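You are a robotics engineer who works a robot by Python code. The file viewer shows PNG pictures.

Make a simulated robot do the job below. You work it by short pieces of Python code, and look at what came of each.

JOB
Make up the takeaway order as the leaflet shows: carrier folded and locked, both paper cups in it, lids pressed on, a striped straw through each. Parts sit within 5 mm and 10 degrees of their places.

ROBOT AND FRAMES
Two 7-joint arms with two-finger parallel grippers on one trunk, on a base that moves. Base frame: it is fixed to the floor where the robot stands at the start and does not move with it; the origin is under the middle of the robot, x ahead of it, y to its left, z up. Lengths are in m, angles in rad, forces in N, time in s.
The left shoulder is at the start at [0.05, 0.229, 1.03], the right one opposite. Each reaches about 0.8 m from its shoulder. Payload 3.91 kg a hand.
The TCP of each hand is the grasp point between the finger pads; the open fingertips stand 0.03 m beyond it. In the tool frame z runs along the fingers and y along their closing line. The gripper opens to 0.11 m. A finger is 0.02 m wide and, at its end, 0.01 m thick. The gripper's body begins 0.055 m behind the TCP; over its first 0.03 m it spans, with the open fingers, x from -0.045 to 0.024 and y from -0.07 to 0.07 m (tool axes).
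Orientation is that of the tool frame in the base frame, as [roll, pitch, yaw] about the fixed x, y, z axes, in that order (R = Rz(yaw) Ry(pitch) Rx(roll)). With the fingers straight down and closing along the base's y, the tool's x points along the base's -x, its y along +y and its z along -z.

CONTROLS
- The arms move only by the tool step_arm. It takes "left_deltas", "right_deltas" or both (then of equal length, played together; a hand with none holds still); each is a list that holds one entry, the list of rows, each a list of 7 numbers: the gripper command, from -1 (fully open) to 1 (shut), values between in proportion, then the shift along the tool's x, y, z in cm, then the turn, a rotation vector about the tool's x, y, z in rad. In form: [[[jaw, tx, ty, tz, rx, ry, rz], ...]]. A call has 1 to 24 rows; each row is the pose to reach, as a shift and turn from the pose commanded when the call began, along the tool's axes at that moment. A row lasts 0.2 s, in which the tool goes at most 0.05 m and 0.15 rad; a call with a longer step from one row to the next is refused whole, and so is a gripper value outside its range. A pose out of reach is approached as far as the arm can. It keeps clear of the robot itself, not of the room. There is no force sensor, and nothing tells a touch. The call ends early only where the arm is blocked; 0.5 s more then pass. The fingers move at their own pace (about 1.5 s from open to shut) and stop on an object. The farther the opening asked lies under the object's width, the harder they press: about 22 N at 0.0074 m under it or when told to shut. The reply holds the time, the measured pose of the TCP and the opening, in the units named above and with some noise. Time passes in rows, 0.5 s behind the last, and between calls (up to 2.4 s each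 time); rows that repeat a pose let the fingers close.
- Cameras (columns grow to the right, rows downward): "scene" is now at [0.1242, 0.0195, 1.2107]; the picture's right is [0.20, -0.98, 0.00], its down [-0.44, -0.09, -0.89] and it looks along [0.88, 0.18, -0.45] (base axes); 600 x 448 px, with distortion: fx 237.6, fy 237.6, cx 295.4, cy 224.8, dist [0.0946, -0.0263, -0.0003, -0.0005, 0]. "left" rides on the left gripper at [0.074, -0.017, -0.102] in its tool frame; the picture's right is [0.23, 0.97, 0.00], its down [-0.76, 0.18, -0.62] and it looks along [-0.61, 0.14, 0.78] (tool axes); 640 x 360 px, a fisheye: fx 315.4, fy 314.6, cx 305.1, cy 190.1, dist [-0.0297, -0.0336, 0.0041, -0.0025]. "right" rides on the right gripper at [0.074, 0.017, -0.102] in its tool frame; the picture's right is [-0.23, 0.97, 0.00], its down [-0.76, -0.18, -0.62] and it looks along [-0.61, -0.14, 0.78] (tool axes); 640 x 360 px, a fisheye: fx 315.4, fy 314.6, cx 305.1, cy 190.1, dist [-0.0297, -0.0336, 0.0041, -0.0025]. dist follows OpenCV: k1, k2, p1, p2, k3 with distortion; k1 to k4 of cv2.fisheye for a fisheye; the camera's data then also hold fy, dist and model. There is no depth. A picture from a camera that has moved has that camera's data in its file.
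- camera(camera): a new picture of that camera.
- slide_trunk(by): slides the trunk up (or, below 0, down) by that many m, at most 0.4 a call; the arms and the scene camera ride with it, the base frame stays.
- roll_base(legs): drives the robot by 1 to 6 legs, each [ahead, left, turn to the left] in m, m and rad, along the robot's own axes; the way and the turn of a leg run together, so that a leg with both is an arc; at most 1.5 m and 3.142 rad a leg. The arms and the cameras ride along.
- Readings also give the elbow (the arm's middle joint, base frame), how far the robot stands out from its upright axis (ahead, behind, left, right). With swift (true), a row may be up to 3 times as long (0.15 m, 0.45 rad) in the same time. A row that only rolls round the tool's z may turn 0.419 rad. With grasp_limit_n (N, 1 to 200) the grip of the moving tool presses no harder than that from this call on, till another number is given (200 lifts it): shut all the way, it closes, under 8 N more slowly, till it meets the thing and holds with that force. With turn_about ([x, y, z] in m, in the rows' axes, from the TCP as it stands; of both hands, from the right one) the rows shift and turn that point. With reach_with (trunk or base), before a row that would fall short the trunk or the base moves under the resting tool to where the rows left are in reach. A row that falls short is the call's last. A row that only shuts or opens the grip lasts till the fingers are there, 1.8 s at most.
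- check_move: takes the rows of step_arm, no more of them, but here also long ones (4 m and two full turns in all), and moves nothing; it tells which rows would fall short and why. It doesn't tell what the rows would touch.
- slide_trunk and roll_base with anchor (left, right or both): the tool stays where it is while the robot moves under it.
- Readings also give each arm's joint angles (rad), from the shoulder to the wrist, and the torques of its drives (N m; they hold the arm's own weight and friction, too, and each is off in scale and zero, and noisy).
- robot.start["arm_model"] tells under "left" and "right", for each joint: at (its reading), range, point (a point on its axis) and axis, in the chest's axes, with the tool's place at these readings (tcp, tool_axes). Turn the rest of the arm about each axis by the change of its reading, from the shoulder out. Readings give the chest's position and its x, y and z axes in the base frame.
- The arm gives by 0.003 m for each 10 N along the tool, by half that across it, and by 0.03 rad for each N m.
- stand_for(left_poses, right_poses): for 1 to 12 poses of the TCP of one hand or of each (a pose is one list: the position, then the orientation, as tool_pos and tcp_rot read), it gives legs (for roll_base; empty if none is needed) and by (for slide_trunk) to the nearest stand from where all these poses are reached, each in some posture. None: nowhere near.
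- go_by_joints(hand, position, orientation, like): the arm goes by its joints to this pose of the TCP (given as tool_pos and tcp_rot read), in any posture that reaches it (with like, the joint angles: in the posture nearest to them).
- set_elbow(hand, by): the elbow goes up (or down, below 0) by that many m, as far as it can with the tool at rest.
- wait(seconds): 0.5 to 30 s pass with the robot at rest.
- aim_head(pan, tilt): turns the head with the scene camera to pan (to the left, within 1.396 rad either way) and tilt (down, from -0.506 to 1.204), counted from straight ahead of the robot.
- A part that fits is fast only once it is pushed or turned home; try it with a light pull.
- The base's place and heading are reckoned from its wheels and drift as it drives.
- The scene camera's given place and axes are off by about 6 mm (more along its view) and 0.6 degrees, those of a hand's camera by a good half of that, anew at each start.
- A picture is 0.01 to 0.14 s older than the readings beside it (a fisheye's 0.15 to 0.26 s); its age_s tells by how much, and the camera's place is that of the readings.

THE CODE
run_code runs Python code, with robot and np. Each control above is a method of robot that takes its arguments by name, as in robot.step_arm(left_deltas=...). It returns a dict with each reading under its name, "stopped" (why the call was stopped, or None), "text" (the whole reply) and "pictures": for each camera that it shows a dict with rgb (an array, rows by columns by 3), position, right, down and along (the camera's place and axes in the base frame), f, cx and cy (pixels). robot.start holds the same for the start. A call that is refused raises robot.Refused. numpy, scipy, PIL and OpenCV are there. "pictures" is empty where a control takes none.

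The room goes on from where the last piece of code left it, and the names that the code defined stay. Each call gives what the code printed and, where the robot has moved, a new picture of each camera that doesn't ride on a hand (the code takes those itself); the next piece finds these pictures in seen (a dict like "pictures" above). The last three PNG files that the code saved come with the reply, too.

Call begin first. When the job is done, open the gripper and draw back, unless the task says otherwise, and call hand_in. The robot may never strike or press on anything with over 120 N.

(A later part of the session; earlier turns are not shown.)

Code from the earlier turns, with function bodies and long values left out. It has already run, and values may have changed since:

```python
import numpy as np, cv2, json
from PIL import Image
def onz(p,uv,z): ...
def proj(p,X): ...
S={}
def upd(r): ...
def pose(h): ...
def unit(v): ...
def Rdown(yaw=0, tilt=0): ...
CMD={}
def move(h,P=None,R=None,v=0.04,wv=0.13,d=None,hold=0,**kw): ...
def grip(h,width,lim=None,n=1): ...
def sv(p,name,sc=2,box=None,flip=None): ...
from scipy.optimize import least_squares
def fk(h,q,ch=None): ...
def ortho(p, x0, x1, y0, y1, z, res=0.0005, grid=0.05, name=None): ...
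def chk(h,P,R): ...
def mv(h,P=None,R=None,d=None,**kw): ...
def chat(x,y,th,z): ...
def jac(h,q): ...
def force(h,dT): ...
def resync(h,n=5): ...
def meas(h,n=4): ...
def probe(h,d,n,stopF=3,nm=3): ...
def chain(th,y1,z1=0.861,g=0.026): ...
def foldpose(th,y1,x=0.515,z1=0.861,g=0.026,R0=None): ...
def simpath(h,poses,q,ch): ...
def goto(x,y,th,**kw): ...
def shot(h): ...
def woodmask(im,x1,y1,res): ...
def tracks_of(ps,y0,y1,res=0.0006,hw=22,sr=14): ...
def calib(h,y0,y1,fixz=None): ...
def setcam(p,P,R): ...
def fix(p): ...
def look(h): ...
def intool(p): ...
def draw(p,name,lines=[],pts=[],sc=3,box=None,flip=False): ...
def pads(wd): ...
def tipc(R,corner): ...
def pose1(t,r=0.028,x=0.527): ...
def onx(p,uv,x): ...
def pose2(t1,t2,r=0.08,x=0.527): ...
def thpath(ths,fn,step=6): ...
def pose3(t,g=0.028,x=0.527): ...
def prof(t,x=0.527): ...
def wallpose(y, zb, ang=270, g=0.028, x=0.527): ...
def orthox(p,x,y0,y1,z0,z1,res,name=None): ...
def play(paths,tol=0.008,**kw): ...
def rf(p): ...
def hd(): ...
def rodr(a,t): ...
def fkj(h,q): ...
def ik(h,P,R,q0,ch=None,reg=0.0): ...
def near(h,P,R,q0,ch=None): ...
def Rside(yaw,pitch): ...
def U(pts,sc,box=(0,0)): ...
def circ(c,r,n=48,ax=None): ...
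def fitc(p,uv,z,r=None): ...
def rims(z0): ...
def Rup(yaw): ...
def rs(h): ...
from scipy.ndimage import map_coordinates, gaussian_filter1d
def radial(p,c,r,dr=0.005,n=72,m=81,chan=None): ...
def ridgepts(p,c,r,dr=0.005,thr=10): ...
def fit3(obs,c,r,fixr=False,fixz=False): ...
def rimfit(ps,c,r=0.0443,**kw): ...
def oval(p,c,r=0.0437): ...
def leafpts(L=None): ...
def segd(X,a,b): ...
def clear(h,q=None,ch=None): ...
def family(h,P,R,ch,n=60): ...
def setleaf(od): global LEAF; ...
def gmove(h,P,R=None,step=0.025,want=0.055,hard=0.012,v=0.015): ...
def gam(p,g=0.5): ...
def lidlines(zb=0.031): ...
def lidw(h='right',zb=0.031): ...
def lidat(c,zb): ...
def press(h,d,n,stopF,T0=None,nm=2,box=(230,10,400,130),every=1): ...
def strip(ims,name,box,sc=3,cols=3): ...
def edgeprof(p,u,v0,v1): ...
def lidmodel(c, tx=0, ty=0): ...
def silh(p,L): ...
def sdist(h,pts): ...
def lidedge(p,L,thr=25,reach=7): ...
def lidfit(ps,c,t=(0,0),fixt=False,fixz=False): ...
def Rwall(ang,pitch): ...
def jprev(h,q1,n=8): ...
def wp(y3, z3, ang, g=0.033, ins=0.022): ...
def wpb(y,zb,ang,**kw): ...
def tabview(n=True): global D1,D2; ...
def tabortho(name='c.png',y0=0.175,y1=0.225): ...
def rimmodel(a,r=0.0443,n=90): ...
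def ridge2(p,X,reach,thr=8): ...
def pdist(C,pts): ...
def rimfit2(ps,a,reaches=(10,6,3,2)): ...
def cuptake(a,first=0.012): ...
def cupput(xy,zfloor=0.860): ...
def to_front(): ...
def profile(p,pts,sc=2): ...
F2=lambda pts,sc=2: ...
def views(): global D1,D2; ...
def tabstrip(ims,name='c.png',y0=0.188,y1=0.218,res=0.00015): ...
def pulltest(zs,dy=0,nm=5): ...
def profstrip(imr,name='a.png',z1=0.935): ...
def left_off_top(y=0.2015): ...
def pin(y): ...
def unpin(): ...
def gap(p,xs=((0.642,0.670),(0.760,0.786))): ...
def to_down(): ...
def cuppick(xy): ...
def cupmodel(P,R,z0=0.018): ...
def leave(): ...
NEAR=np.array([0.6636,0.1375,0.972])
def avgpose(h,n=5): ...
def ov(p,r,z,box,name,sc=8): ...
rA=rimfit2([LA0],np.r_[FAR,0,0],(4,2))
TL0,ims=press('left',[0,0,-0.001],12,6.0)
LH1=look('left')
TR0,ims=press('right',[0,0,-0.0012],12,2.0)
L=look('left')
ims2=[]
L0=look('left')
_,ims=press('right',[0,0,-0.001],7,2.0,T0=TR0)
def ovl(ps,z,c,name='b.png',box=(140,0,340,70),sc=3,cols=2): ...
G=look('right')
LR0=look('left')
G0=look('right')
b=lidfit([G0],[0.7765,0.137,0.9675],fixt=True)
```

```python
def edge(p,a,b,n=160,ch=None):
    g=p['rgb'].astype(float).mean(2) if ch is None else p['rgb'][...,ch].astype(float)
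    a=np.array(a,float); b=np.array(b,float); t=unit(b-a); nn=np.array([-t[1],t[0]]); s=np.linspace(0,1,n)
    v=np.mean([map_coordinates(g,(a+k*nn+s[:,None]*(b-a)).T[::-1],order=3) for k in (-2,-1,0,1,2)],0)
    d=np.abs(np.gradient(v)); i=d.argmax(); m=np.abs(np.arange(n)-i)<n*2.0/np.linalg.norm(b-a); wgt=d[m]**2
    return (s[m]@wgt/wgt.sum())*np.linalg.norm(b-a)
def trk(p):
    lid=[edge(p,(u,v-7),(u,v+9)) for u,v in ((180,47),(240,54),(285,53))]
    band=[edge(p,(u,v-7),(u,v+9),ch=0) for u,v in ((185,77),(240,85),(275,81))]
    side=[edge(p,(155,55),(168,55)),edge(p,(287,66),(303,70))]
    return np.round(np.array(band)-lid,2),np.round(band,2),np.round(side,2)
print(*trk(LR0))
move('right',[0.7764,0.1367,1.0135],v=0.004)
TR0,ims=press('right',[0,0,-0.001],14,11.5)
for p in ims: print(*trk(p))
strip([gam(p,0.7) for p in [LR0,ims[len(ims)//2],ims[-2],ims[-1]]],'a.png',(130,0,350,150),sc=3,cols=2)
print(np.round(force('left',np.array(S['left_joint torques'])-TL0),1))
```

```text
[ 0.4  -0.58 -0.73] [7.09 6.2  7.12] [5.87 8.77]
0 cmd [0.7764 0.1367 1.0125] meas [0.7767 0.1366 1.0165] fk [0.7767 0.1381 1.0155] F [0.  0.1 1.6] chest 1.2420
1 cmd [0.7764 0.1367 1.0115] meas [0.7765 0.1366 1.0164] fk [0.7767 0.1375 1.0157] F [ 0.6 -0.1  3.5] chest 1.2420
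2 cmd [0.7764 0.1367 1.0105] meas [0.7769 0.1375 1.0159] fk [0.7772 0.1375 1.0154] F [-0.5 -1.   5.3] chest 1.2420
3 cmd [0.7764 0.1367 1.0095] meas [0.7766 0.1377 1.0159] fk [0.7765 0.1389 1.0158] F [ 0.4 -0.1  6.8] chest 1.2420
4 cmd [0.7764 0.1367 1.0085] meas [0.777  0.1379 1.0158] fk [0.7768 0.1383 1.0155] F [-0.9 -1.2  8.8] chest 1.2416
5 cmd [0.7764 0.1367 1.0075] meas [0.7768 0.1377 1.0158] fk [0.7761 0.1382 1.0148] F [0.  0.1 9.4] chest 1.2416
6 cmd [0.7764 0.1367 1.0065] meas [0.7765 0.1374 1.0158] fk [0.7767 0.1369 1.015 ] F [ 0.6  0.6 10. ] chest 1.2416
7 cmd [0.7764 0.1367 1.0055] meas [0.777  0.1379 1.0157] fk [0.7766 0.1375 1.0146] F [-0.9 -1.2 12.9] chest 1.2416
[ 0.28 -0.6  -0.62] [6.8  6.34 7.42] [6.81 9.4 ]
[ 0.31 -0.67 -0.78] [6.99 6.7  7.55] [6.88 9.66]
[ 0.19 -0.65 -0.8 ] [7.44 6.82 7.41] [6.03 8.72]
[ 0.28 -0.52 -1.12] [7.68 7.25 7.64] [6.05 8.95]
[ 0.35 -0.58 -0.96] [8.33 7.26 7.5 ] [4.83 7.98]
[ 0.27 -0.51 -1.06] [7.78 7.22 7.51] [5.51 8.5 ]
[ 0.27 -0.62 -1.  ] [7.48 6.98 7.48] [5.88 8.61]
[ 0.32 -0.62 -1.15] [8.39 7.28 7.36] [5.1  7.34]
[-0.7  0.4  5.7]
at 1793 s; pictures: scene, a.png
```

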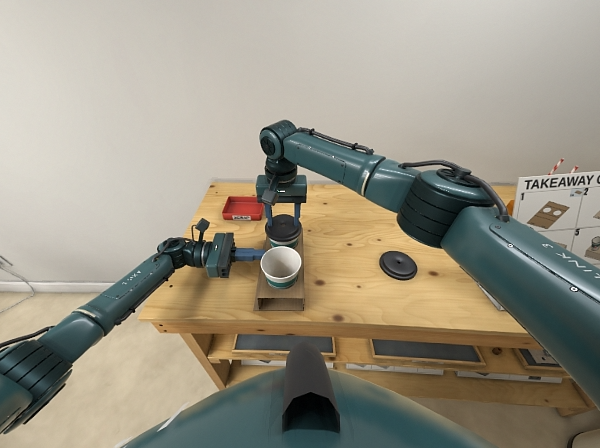

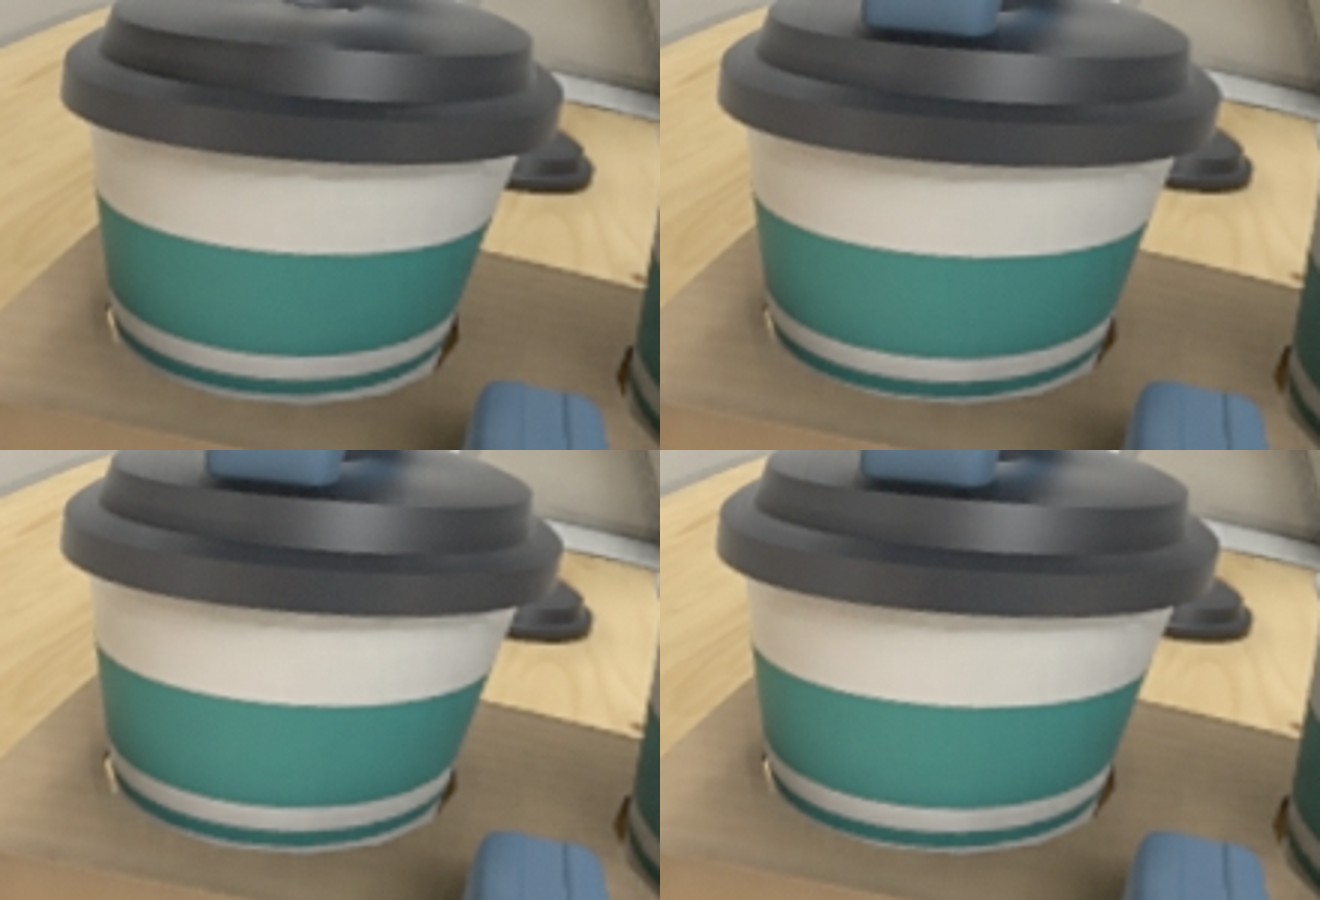

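```python
_,ims=press('right',[-0.00005,-0.00008,-0.0012],8,21,T0=TR0)
for p in ims: print(*trk(p))
strip([gam(p,0.7) for p in [LR0,ims[len(ims)//2],ims[-2],ims[-1]]],'a.png',(130,0,350,150),sc=3,cols=2)
print(np.round(force('left',np.array(S['left_joint torques'])-TL0),1))
```

```text
0 cmd [0.7763 0.1366 1.0043] meas [0.7767 0.1376 1.0157] fk [0.7769 0.1371 1.015 ] F [ 0.   0.3 14.1] chest 1.2416
1 cmd [0.7763 0.1365 1.0031] meas [0.7766 0.1376 1.0156] fk [0.7763 0.1375 1.0147] F [ 0.2  0.2 17.4] chest 1.2417
2 cmd [0.7762 0.1365 1.0019] meas [0.777  0.1376 1.0156] fk [0.7765 0.1377 1.0144] F [-0.9 -0.6 19.5] chest 1.2416
3 cmd [0.7762 0.1364 1.0007] meas [0.7769 0.1377 1.0156] fk [0.7765 0.1371 1.0145] F [-0.  -0.4 21.1] chest 1.2416
[ 0.49 -0.61 -1.1 ] [8.2  7.22 7.48] [5.13 7.56]
[ 0.22 -0.59 -1.26] [8.23 7.24 7.33] [5.04 7.28]
[ 0.32 -0.62 -1.24] [8.61 7.2  6.86] [3.98 6.34]
[ 0.24 -0.67 -1.15] [8.62 7.28 7.25] [3.85 6.7 ]
[-0.6  0.5  4.9]
at 1800 s; pictures: scene, a.png
```

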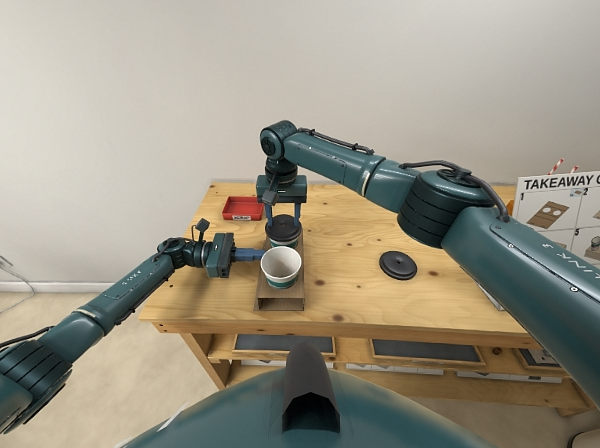

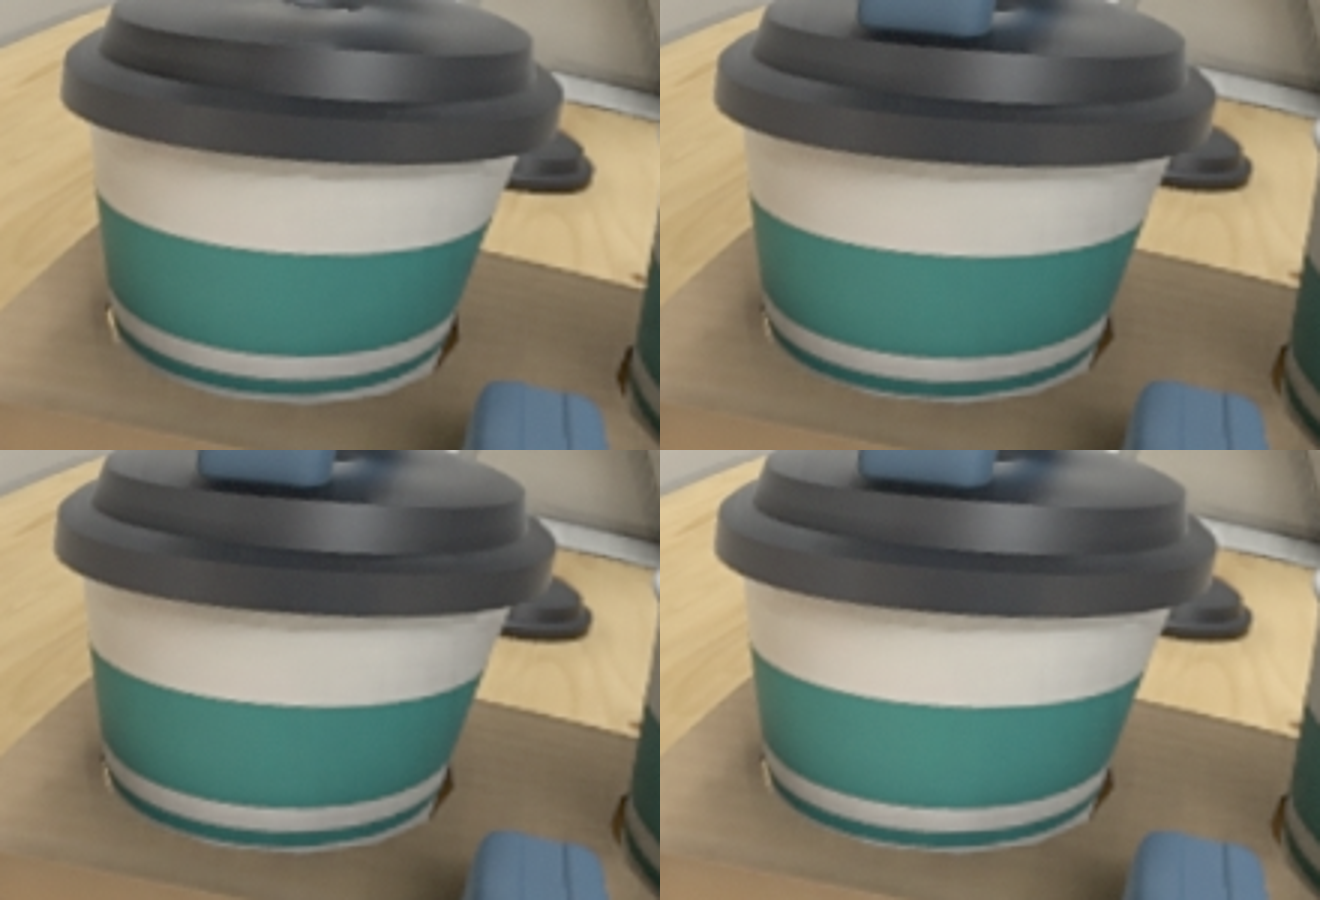

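```python
move('right',[0.7764,0.1367,1.0145],v=0.0012,tol=0.025)
move('right',[0.7764,0.1367,1.0236],v=0.004)
upd(robot.wait(seconds=0.5)); LR1=look('left'); print(*trk(LR1))
grip('right',0.108,n=2)
G1=look('right'); b=lidfit([G1],[0.7775,0.137,0.9683],fixt=True); print(G1['R'].T@(b[:3]-G1['P']),G1['P'])
move('right',[0.7764,0.1367,0.9955],v=0.006); upd(robot.wait(seconds=0.5))
G2=look('right'); b=lidfit([G2],b[:3],fixt=True); print(G2['R'].T@(b[:3]-G2['P']),G2['P'])
LR2=look('left'); strip([gam(p,0.7) for p in [LR1,LR2]],'a.png',(130,0,350,150),sc=3,cols=2)
```

```text
[ 0.48 -0.48 -0.68] [7.48 6.83 7.4 ] [5.76 8.88]
right width 0.108
lid [0.777  0.1376 0.9688] tilt [ 0.0003 -0.0007] res 0.20 [126]
[0.0002 0.001  0.0581] [0.777  0.1365 1.0269]
lid [0.777  0.138  0.9681] tilt [ 0.0005 -0.0015] res 0.28 [149]
[0.0003 0.001  0.0299] [0.7773 0.1369 0.998 ]
at 1810 s; pictures: scene, a.png
```

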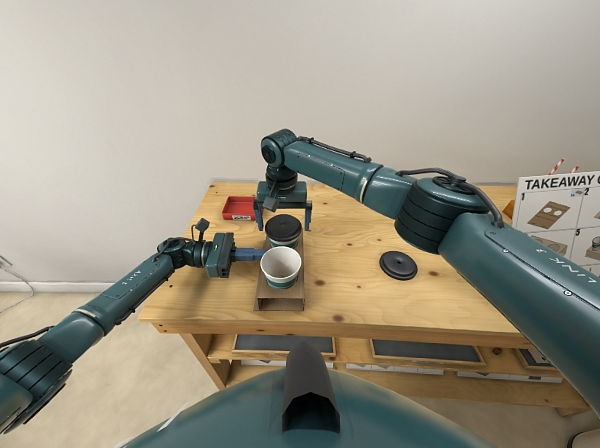

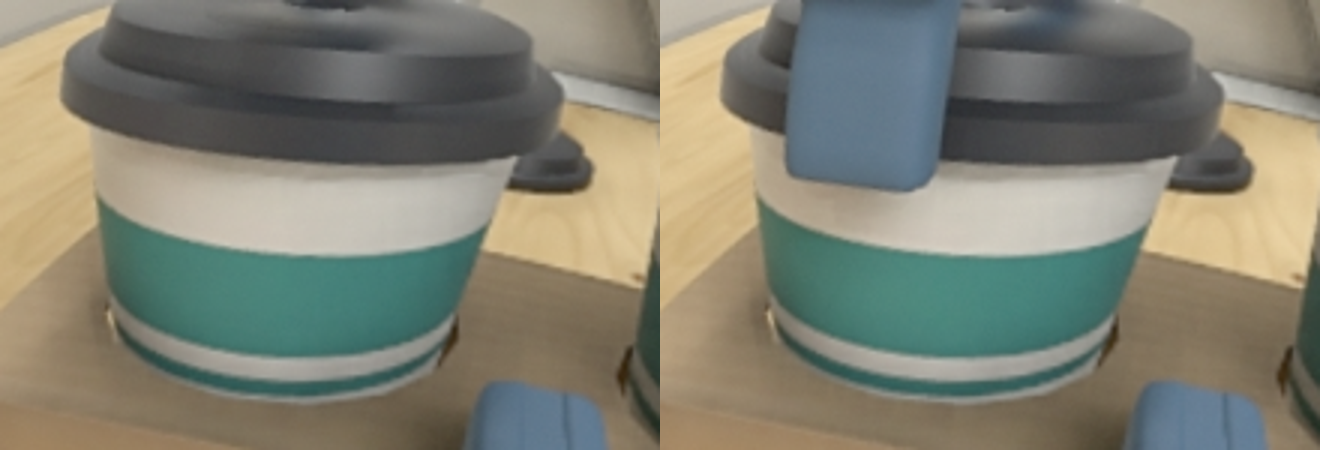

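```python
move('right',d=[-0.0002,0.0009,0.0],v=0.002)
grip('right',0.0,lim=4)
upd(robot.wait(seconds=1)); print(S['right_gripper_width'])
A=look('left'); ims=[A]
for i in range(3):
    move('right',d=[0,0,0.0015],v=0.001); upd(robot.wait(seconds=0.5)); ims.append(look('left')); print(pose('right')[0])
for p in ims: print(*trk(p))
strip([gam(p,0.7) for p in ims],'a.png',(130,0,350,150),sc=3,cols=2)
```

```text
right width 0.0956
0.0957
[0.7755 0.1375 0.9993]
[0.7769 0.1385 1.0024]
[0.7771 0.1381 1.0034]
[-7.07 -0.49 -0.52] [6.98 6.01 6.48] [5.92 8.66]
[-6.64 -0.2   0.01] [4.39 3.63 4.7 ] [6.45 9.1 ]
[-6.36  0.18 -0.2 ] [1.77 1.16 2.02] [5.48 7.35]
[-4.82 -3.61  0.11] [0.33 0.14 0.51] [6.72 7.83]
at 1818 s; pictures: scene, a.png
```

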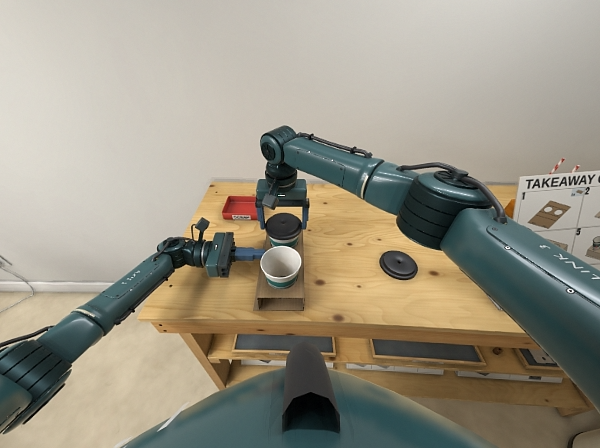

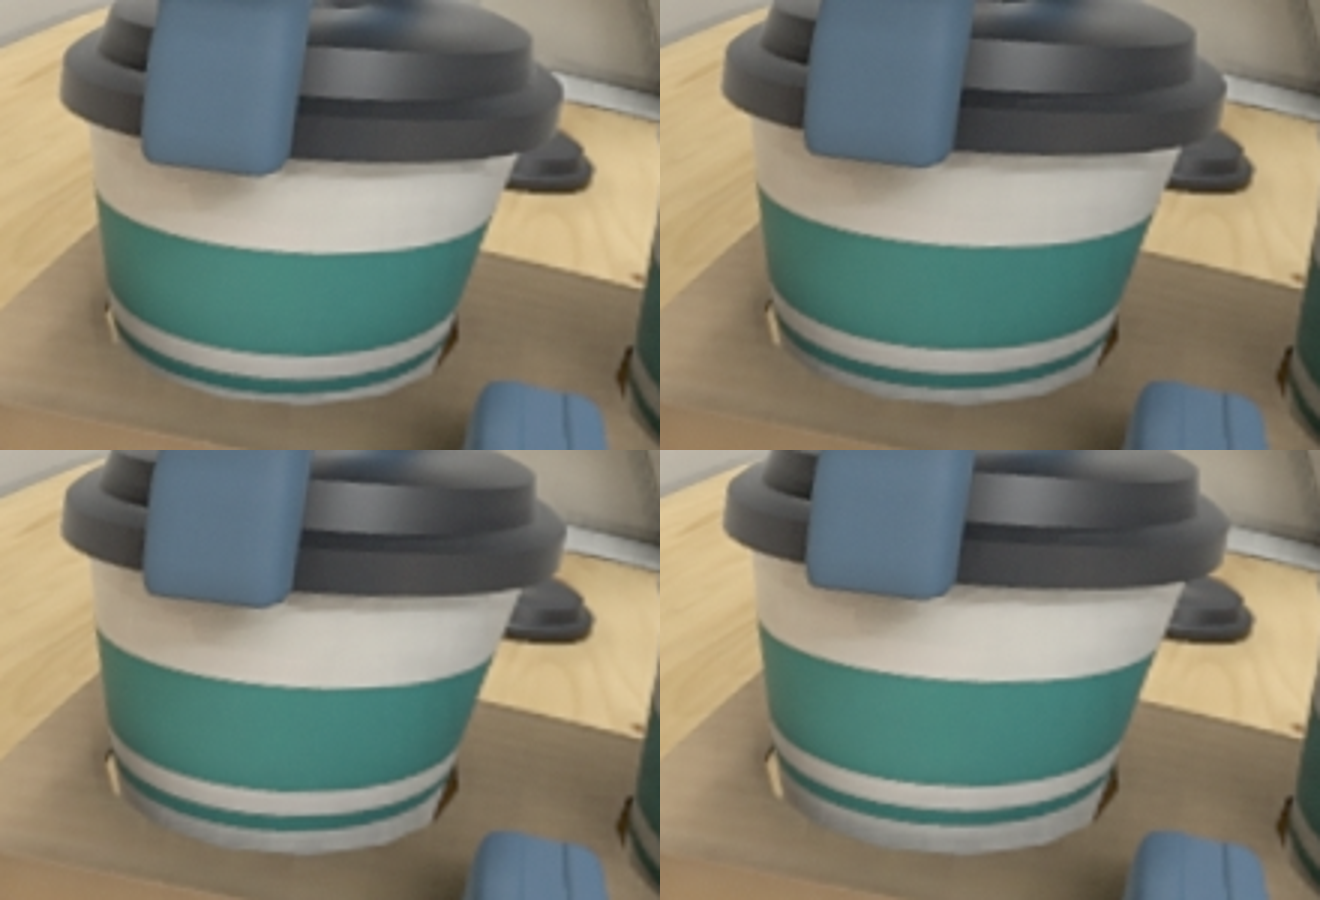

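```python
move('right',d=[0,0,-0.004],v=0.001)
probe('right',[0,0,-0.0006],5,stopF=1.2,nm=2)
print(*trk(look('left')))
grip('right',0.11,n=2)
move('right',d=[0,0,0.035],v=0.007)
upd(robot.wait(seconds=0.5))
LR3=look('left'); print(*trk(LR3)); G=look('right'); bfar=lidfit([G],[0.777,0.138,0.9683],fixt=True)
mv('right',[0.76,0.10,1.07],v=0.015)
mv('right',[0.66,0.135,1.09],v=0.02); upd(robot.wait(seconds=0.7))
G3=look('right'); L3=look('left'); an=rimfit2([G3],np.r_[NEAR,0,0],(4,2)); rimfit2([L3],an,(4,2)); oval(G3,an[:3])
sv(L3,'a.png',2); draw(G3,'b.png',[rimmodel(an)],sc=2)
print(np.round(force('left',np.array(S['left_joint torques'])-TL0),1),S['chest position'])
```

```text
0 cmd [0.7762 0.1376 0.9954] meas [0.777  0.1379 0.9979] fk [0.7769 0.1391 0.9994] F [-0.3 -0.4  1.5]
[-7.34 -0.61 -0.65] [7.2  6.05 6.44] [5.36 7.5 ]
right width 0.1098
[ 0.39 -0.62 -0.9 ] [7.01 6.07 6.74] [5.83 8.49]
lid [0.7776 0.1379 0.9688] tilt [ 0.0001 -0.0006] res 0.17 [119]
rim [0.6633 0.1394 0.9732] tilt [-0.5789 -0.0327] res 0.07 [90]
rim [0.6637 0.1385 0.9725] tilt [0.1598 0.1885] res 0.18 [89]
centre [0.6632 0.1393 0.9732] r 44.15 diam diff 0.40 mm long axis -35 72
[-0.4  0.3  6.4] [-0.0072, 0.2385, 1.2415]
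at 1831 s; pictures: scene, a.png, b.png
```

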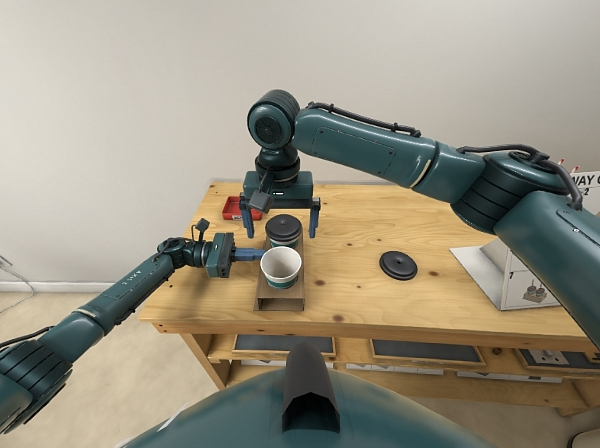

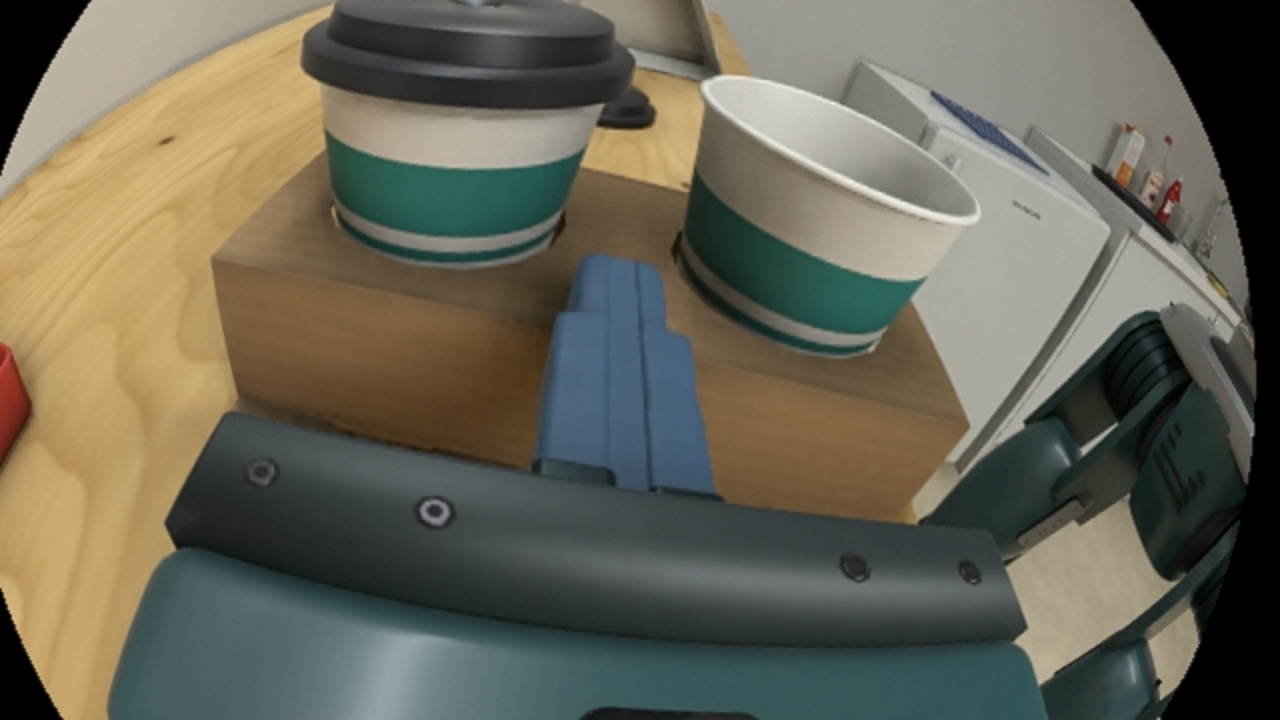

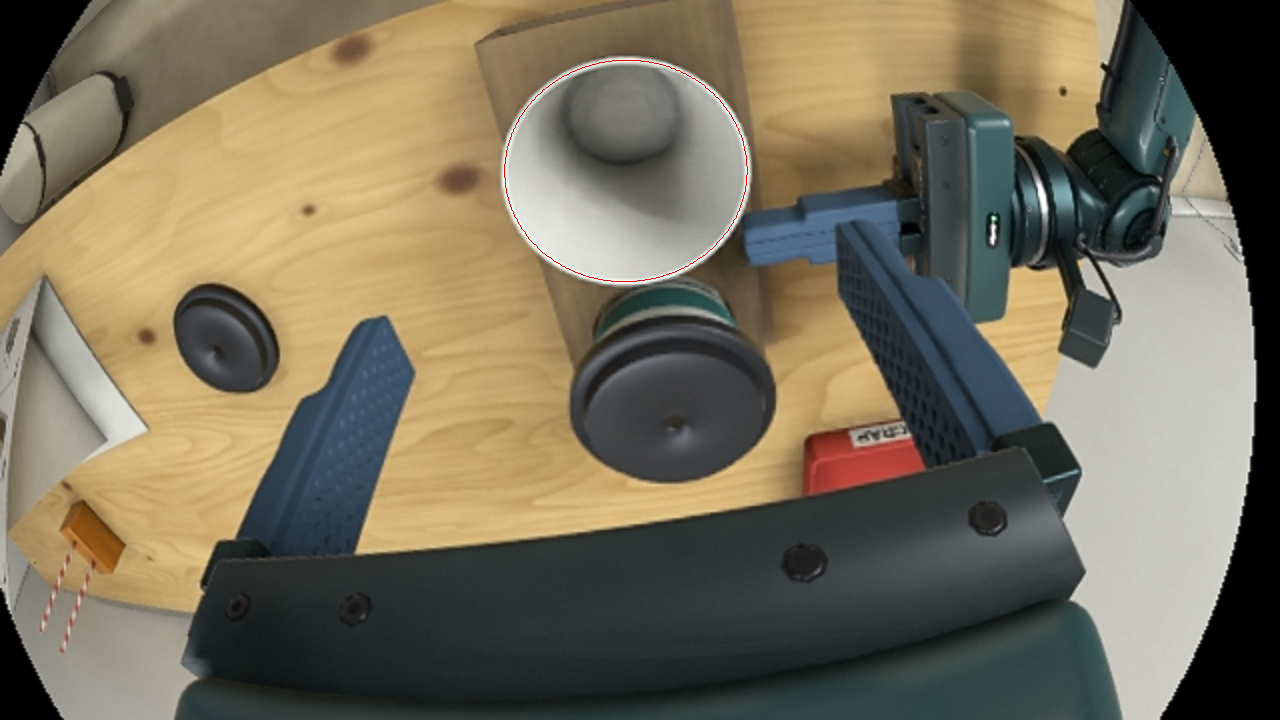

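```python
print(onz(G3,U([(148,430),(45,274),(217,351)],2),0.862), onz(G3,U([(217,351)],2),0.8755))
setleaf((0.005,0.0))
l1=lidfit([G3],np.r_[onz(G3,U([(217,351)],2),0.8755)[0][:2],0.860],fixt=True,fixz=True)
FL=lambda:print('left force',np.round(force('left',np.array(S['left_joint torques'])-TL0),1),'chest %.4f'%S['chest position'][2])
ok=gmove('right',[0.70,-0.02,1.07],Rdown(0),step=0.06,v=0.02,want=0.04); FL()
ok=ok and gmove('right',[l1[0],l1[1],1.0],Rdown(0),step=0.06,v=0.02,want=0.04); FL()
ok=ok and gmove('right',[l1[0],l1[1],0.925],Rdown(0),step=0.04,v=0.015,want=0.04); FL()
upd(robot.wait(seconds=0.6)); K4=look('right'); a=lidfit([K4],l1[:3],fixt=True,fixz=True)
draw(gam(K4),'a.png',lidmodel(a[:3]),sc=2); print(K4['P'],K4['R'][:,2])
```

```text
[[ 0.8016 -0.343   0.862 ]
 [ 0.6134 -0.3609  0.862 ]
 [ 0.7462 -0.1915  0.862 ]] [[ 0.7395 -0.1773  0.8755]]
lid [ 0.7389 -0.1777  0.86  ] tilt [-0.0002 -0.0001] res 0.14 [52]
[0.673 0.083 1.083] clear 0.197 elbow [ 0.563 -0.192  1.22 ] chest 1.241 [ 1.48  0.28 -1.34  1.57  1.48 -1.77  1.26]
[0.687 0.032 1.077] clear 0.185 elbow [ 0.555 -0.229  1.212] chest 1.241 [ 1.46  0.42 -1.33  1.61  1.47 -1.77  1.17]
[ 0.7  -0.02  1.07] clear 0.185 elbow [ 0.538 -0.267  1.209] chest 1.241 [ 1.43  0.54 -1.32  1.62  1.46 -1.76  1.06]
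left force [-0.8  0.4  6.4] chest 1.2409
[ 0.713 -0.073  1.047] clear 0.176 elbow [ 0.519 -0.297  1.206] chest 1.243 [ 1.41  0.66 -1.35  1.61  1.45 -1.69  0.92]
[ 0.726 -0.125  1.023] clear 0.128 elbow [ 0.502 -0.322  1.2  ] chest 1.243 [ 1.36  0.76 -1.35  1.56  1.42 -1.64  0.78]
[ 0.739 -0.178  1.   ] clear 0.075 elbow [ 0.486 -0.336  1.191] chest 1.243 [ 1.32  0.82 -1.35  1.46  1.4  -1.59  0.62]
left force [-1.3  0.7  6.7] chest 1.2434
[ 0.739 -0.178  0.962] clear 0.076 elbow [ 0.484 -0.331  1.176] chest 1.243 [ 1.25  0.8  -1.36  1.43  1.36 -1.52  0.61]
[ 0.739 -0.178  0.925] clear 0.075 elbow [ 0.483 -0.326  1.161] chest 1.243 [ 1.19  0.78 -1.38  1.39  1.32 -1.45  0.6 ]
left force [-1.4  0.6  6.6] chest 1.2434
lid [ 0.7396 -0.1781  0.86  ] tilt [-0.0004 -0.0015] res 0.27 [144]
[ 0.7398 -0.1775  0.9286] [-0.0023 -0.0001 -1.    ]
at 1841 s; pictures: scene, a.png
```

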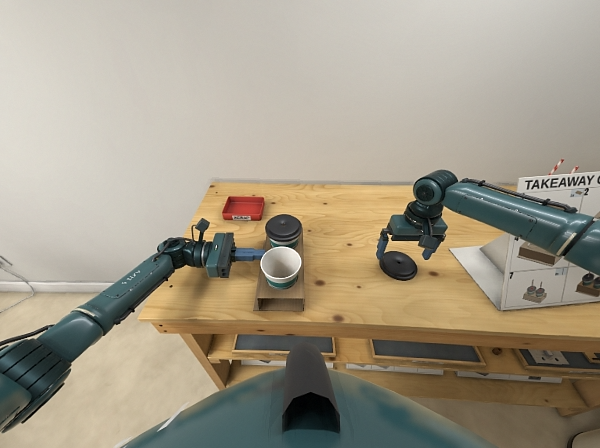

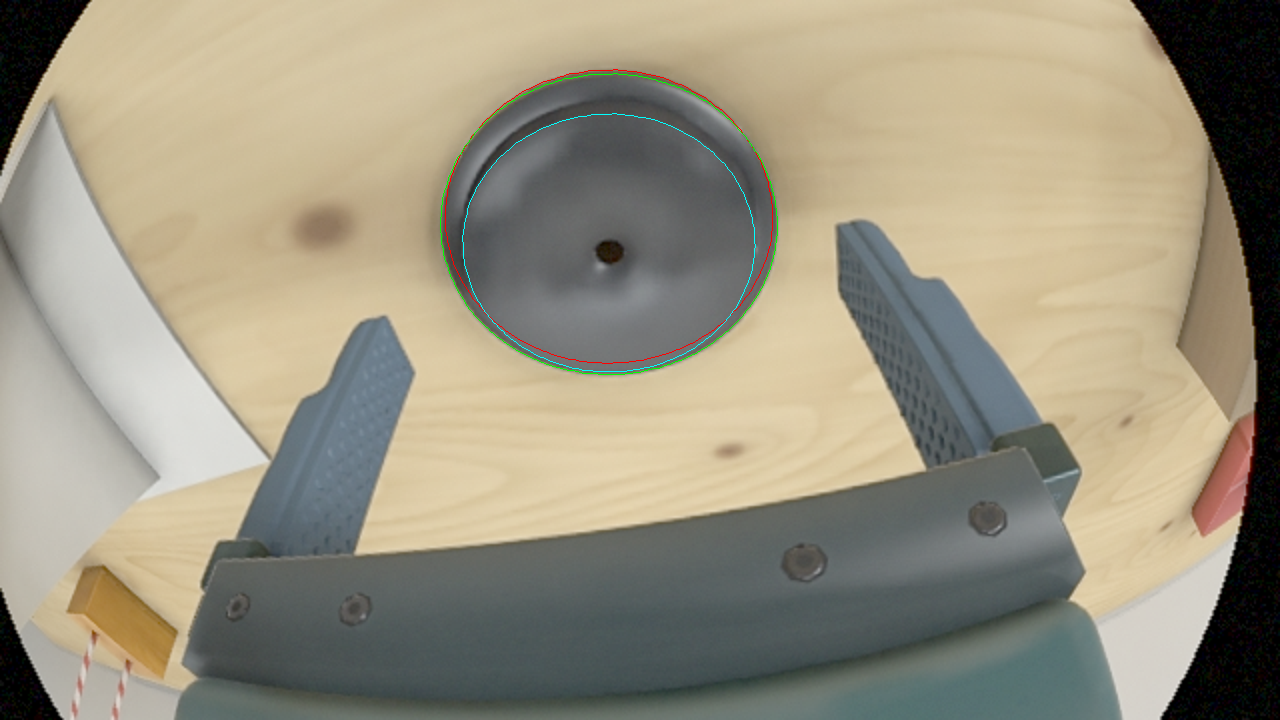

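```python
d=K4['P']-CMD['right'][0]; print(d)
move('right',np.array([a[0],a[1],0.894])-d,v=0.008)
probe('right',[0,0,-0.001],7,stopF=1.8,nm=2)
K5=look('right'); b=lidfit([K5],a[:3],fixt=True); e=K5['R'].T@(b[:3]-K5['P']); print(e)
if abs(e[0])<0.002 and abs(e[1])<0.003 and abs(e[2]-0.030)<0.0015:
    move('right',d=[-e[0],e[1],0.0015],v=0.002)
    grip('right',0.0,lim=5); upd(robot.wait(seconds=1.5)); print(S['right_gripper_width'])
    move('right',d=[0,0,0.012],v=0.003); upd(robot.wait(seconds=0.5))
    Kb=look('right'); b=lidfit([Kb],Kb['P']-[0,0,0.03]); print(Kb['R'].T@(b[:3]-Kb['P']))
    draw(intool(gam(Kb)),'a.png',lidlines(0.0303),sc=3,box=(160,20,460,260))
FL()
```

```text
[0.0008 0.0002 0.0036]
0 cmd [ 0.7387 -0.1783  0.8894] meas [ 0.7384 -0.1779  0.8934] fk [ 0.738  -0.1782  0.8935] F [-1.  -0.5  1.1]
1 cmd [ 0.7387 -0.1783  0.8884] meas [ 0.7393 -0.1777  0.8924] fk [ 0.7384 -0.1782  0.8921] F [-0.5 -0.2  0.4]
2 cmd [ 0.7387 -0.1783  0.8874] meas [ 0.7393 -0.1784  0.8909] fk [ 0.7384 -0.178   0.8916] F [-0.8 -0.3  1.3]
3 cmd [ 0.7387 -0.1783  0.8864] meas [ 0.7398 -0.1787  0.8898] fk [ 0.7384 -0.1777  0.8905] F [-1.8 -1.2  2.6]
lid [ 0.7385 -0.1783  0.8595] tilt [-0.0007 -0.0011] res 0.15 [153]
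[ 0.0006 -0.0001  0.0303]
right width 0.0953
0.0953
lid [ 0.74   -0.1788  0.8721] tilt [0.6411 3.2388] res 0.25 [117]
[-0.0017 -0.0006  0.0315]
left force [-0.8  0.2  6.4] chest 1.2430
at 1856 s; pictures: scene, a.png
```

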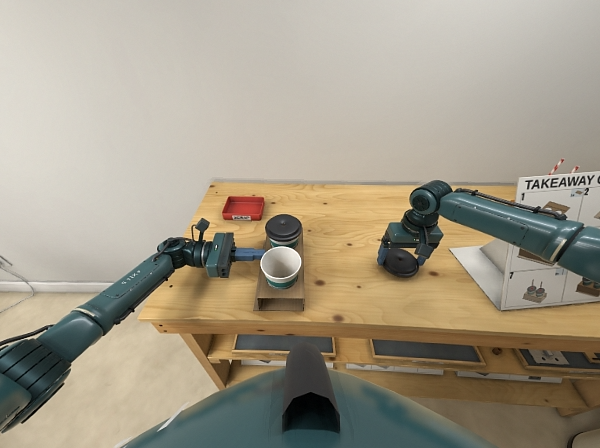

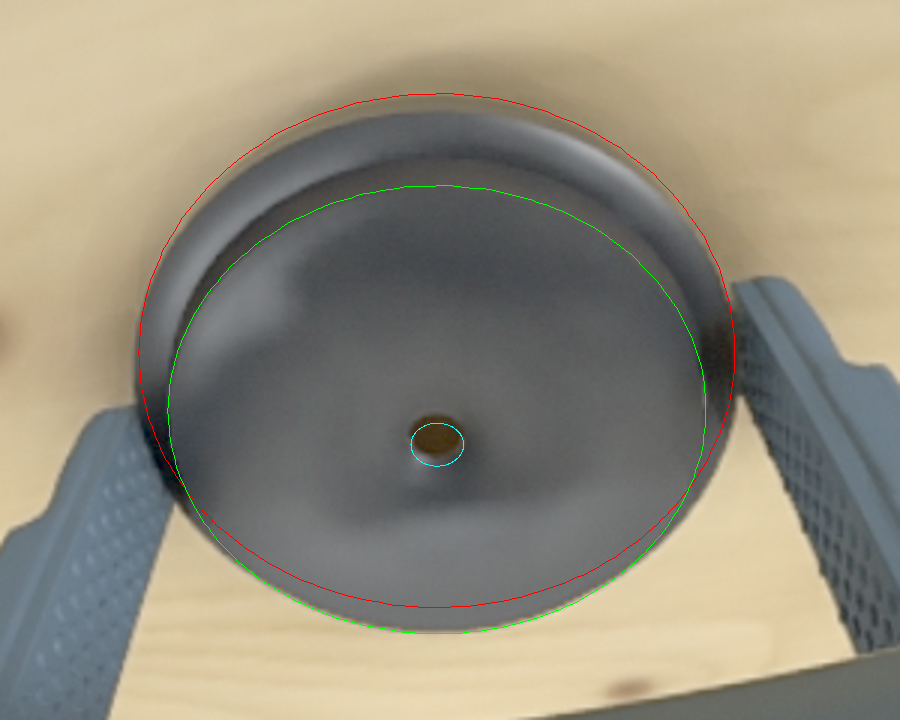

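```python
move('right',d=[0,0,-0.0115],v=0.003)
probe('right',[0,0,-0.0007],5,stopF=2.5,nm=2)
grip('right',0.104,n=2)
upd(robot.wait(seconds=0.5))
K5=look('right'); b=lidfit([K5],a[:3],fixt=True); e=K5['R'].T@(b[:3]-K5['P']); print(e,K5['P'],K5['R'][:,2])
probe('right',[0,0,-0.0007],4,stopF=1.0,nm=2)
K5=look('right'); b=lidfit([K5],a[:3],fixt=True); e=K5['R'].T@(b[:3]-K5['P']); print(e,K5['P'],K5['R'][:,2])
draw(intool(gam(K5)),'a.png',lidlines(0.0303),sc=3,box=(160,20,460,260))
```

```text
0 cmd [ 0.7381 -0.1785  0.8877] meas [ 0.739  -0.178   0.8916] fk [ 0.7375 -0.1777  0.8918] F [ 0.4 -0.9  0.1]
1 cmd [ 0.7381 -0.1785  0.887 ] meas [ 0.7389 -0.178   0.8916] fk [ 0.7377 -0.1777  0.892 ] F [ 2.5 -0.2  1.2]
2 cmd [ 0.7381 -0.1785  0.8863] meas [ 0.7389 -0.178   0.8916] fk [ 0.7378 -0.178   0.8921] F [ 0.7 -0.3  4.1]
right width 0.1033
lid [ 0.7389 -0.1781  0.8597] tilt [-0.0007 -0.0009] res 0.15 [149]
[-0.0011 -0.0003  0.0303] [ 0.7377 -0.1778  0.89  ] [ 0.0021  0.0002 -1.    ]
0 cmd [ 0.7381 -0.1785  0.8856] meas [ 0.7379 -0.1783  0.8907] fk [ 0.7378 -0.1782  0.8905] F [ 0.4 -0.4  1.5]
lid [ 0.7388 -0.1782  0.8602] tilt [-0.0009 -0.0009] res 0.16 [146]
[-0.0006 -0.0003  0.0303] [ 0.738  -0.1779  0.8905] [ 0.004   0.0002 -1.    ]
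at 1867 s; pictures: scene, a.png
```

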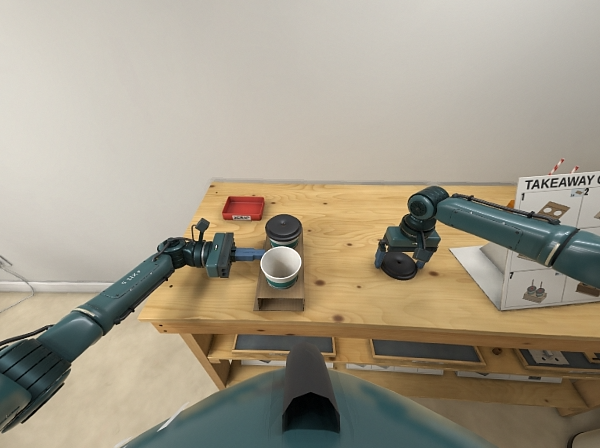

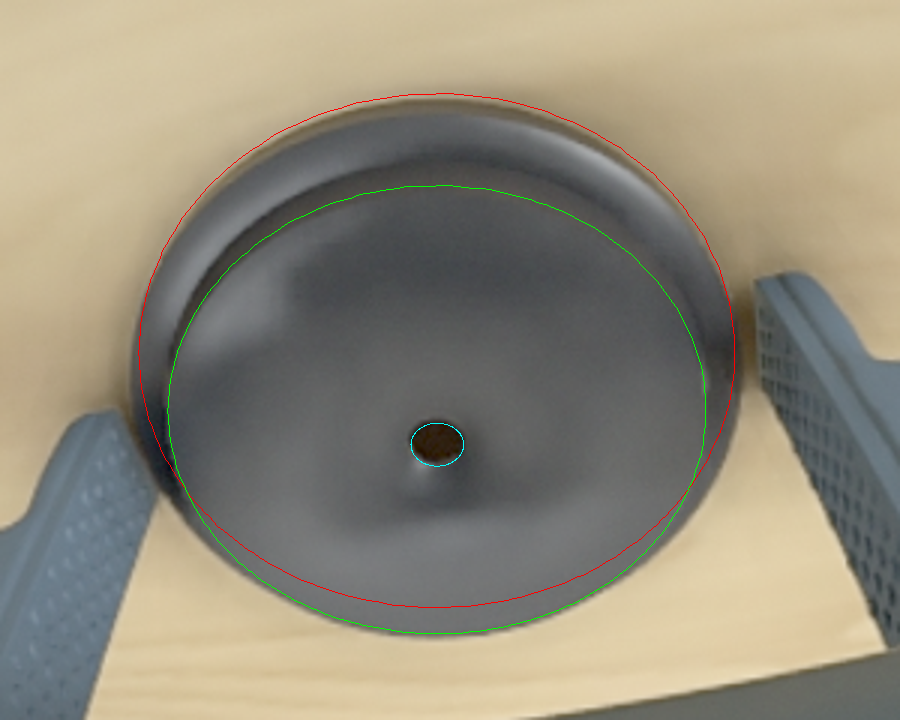

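```python
move('right',d=[0.0004,0,0.001],v=0.002)
grip('right',0.0,lim=5); upd(robot.wait(seconds=1.5)); print(S['right_gripper_width'])
move('right',d=[0,0,0.012],v=0.003); upd(robot.wait(seconds=0.5))
Kb=look('right'); b=lidfit([Kb],Kb['P']-[0,0,0.03]); print(Kb['R'].T@(b[:3]-Kb['P']))
b=lidfit([Kb],Kb['P']-[0,0,0.03],fixt=True); print(Kb['R'].T@(b[:3]-Kb['P']))
draw(intool(gam(Kb)),'a.png',lidlines(0.0303),sc=3,box=(160,20,460,260))
```

```text
right width 0.0959
0.0957
lid [ 0.7405 -0.1788  0.8724] tilt [0.8171 3.4608] res 0.29 [116]
[-0.0016 -0.0007  0.0297]
lid [ 0.7405 -0.1787  0.8711] tilt [0.0001 0.0012] res 0.27 [111]
[-0.0016 -0.0006  0.031 ]
at 1872 s; pictures: scene, a.png
```

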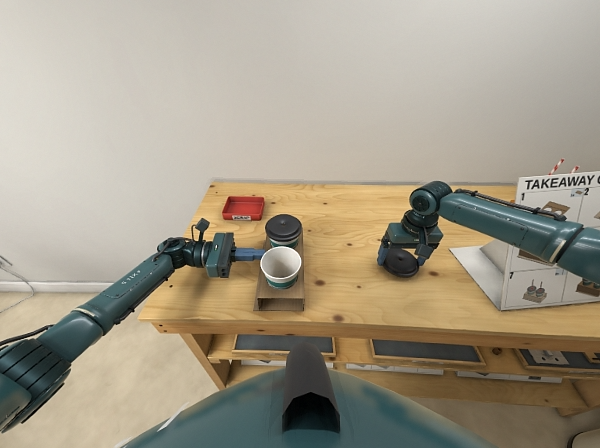

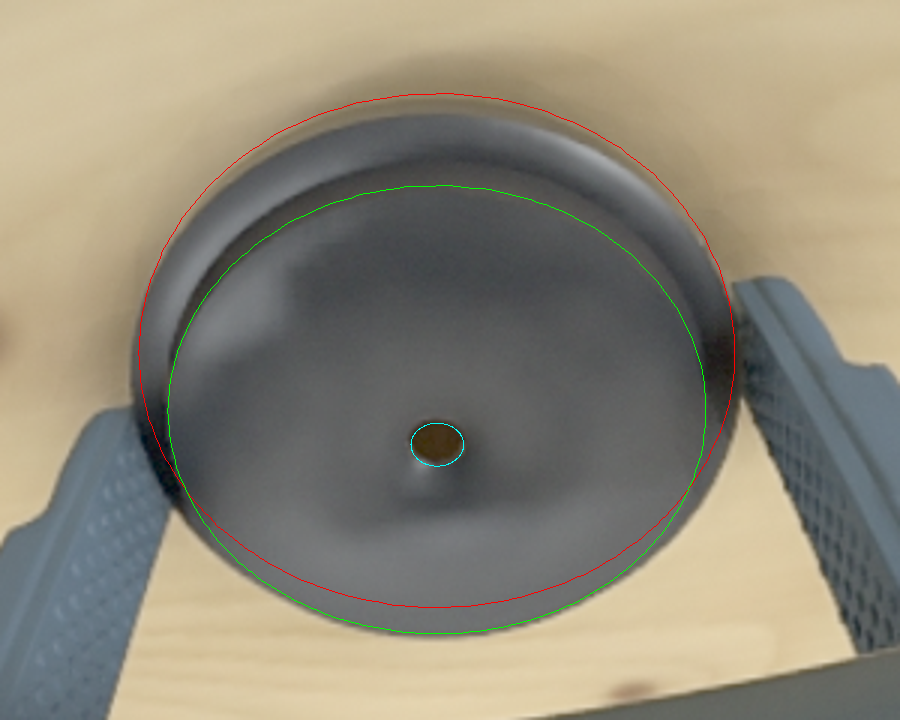

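```python
def rimxy(p,c,reaches=(5,3,2)):
    a=np.array([c[0],c[1]],float)
    for reach in reaches:
        E=ridge2(p,rimmodel(np.r_[a,c[2],0,0]),reach)
        f=lambda x:pdist(proj(p,rimmodel(np.r_[x,c[2],0,0])),E)
        s=least_squares(f,a,loss='soft_l1',f_scale=0.3,x_scale=.001,jac=lambda x:np.array([(f(x+d)-f(x-d))/2/d.sum() for d in np.diag([1e-4,1e-4])]).T); a=s.x
    print('rimxy',a,'res %.2f'%np.median(np.abs(s.fun)),len(E),'rel hand',a-p['P'][:2]); return a
NEAR=np.array([0.6635,0.139,0.9725])
ok=gmove('right',[0.735,-0.17,1.04],Rdown(0),step=0.07,v=0.02,want=0.04)
ok=ok and mv('right',[0.68,0.0,1.08],Rdown(0),v=0.025)
ok=ok and mv('right',[NEAR[0]-0.001,NEAR[1]-0.001,1.08],Rdown(0),v=0.02); upd(robot.wait(seconds=0.8)); p4=look('right'); rimxy(p4,NEAR)
print(p4['P'],p4['R'][:,2],fk('right',S['right_joint angles'])[0])
mv('right',[NEAR[0]-0.001,NEAR[1]-0.001,1.05],Rdown(0),v=0.01); upd(robot.wait(seconds=0.8)); p5=look('right'); rimxy(p5,NEAR)
print(p5['P'],p5['R'][:,2],fk('right',S['right_joint angles'])[0])
LN0=look('left'); rN=rimfit2([LN0],np.r_[NEAR,0,0],(4,2))
mv('right',[NEAR[0]-0.001,NEAR[1]-0.001,1.006],Rdown(0),v=0.008); upd(robot.wait(seconds=0.8))
print(pose('right')[0],fk('right',S['right_joint angles'])[0]); FL()
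def same(p,ref):
    q=dict(p)
    for k in ('position','right','down','along'): q[k]=ref[k]
    return q
LN1=look('left'); ov(same(LN1,LN0),rN,0.979,(330,0,520,135),'b.png',sc=5)
a_=draw(p4,None,[rimmodel(np.r_[NEAR,0,0])],sc=4,box=(200,0,420,110)); b_=draw(p5,None,[rimmodel(np.r_[NEAR,0,0])],sc=4,box=(200,0,420,110))
Image.fromarray(np.vstack([np.array(a_),np.array(b_)])).save('a.png')
```

```text
[ 0.737 -0.176  0.946] clear 0.078 elbow [ 0.485 -0.334  1.168] chest 1.243 [ 1.23  0.8  -1.37  1.43  1.34 -1.49  0.62]
[ 0.736 -0.173  0.993] clear 0.081 elbow [ 0.483 -0.334  1.187] chest 1.243 [ 1.31  0.82 -1.35  1.48  1.39 -1.57  0.64]
[ 0.735 -0.17   1.04 ] clear 0.084 elbow [ 0.488 -0.337  1.207] chest 1.243 [ 1.38  0.82 -1.31  1.5   1.43 -1.67  0.66]
rimxy [0.6634 0.1399] res 0.17 35 rel hand [0.0006 0.002 ]
[0.6629 0.1378 1.0835] [ 0.0022 -0.0002 -1.    ] [0.6635 0.1388 1.0844]
rimxy [0.6637 0.1416] res 0.20 33 rel hand [0.0014 0.0023]
[0.6623 0.1393 1.0542] [ 0.0022 -0.0003 -1.    ] [0.6621 0.1377 1.0531]
rim [0.6643 0.1397 0.9729] tilt [-0.0468 -0.0439] res 0.18 [65]
[0.6635 0.1383 1.009 ] [0.6631 0.1385 1.0089]
left force [-0.7  0.3  5.9] chest 1.2457
at 1887 s; pictures: scene, b.png, a.png
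```

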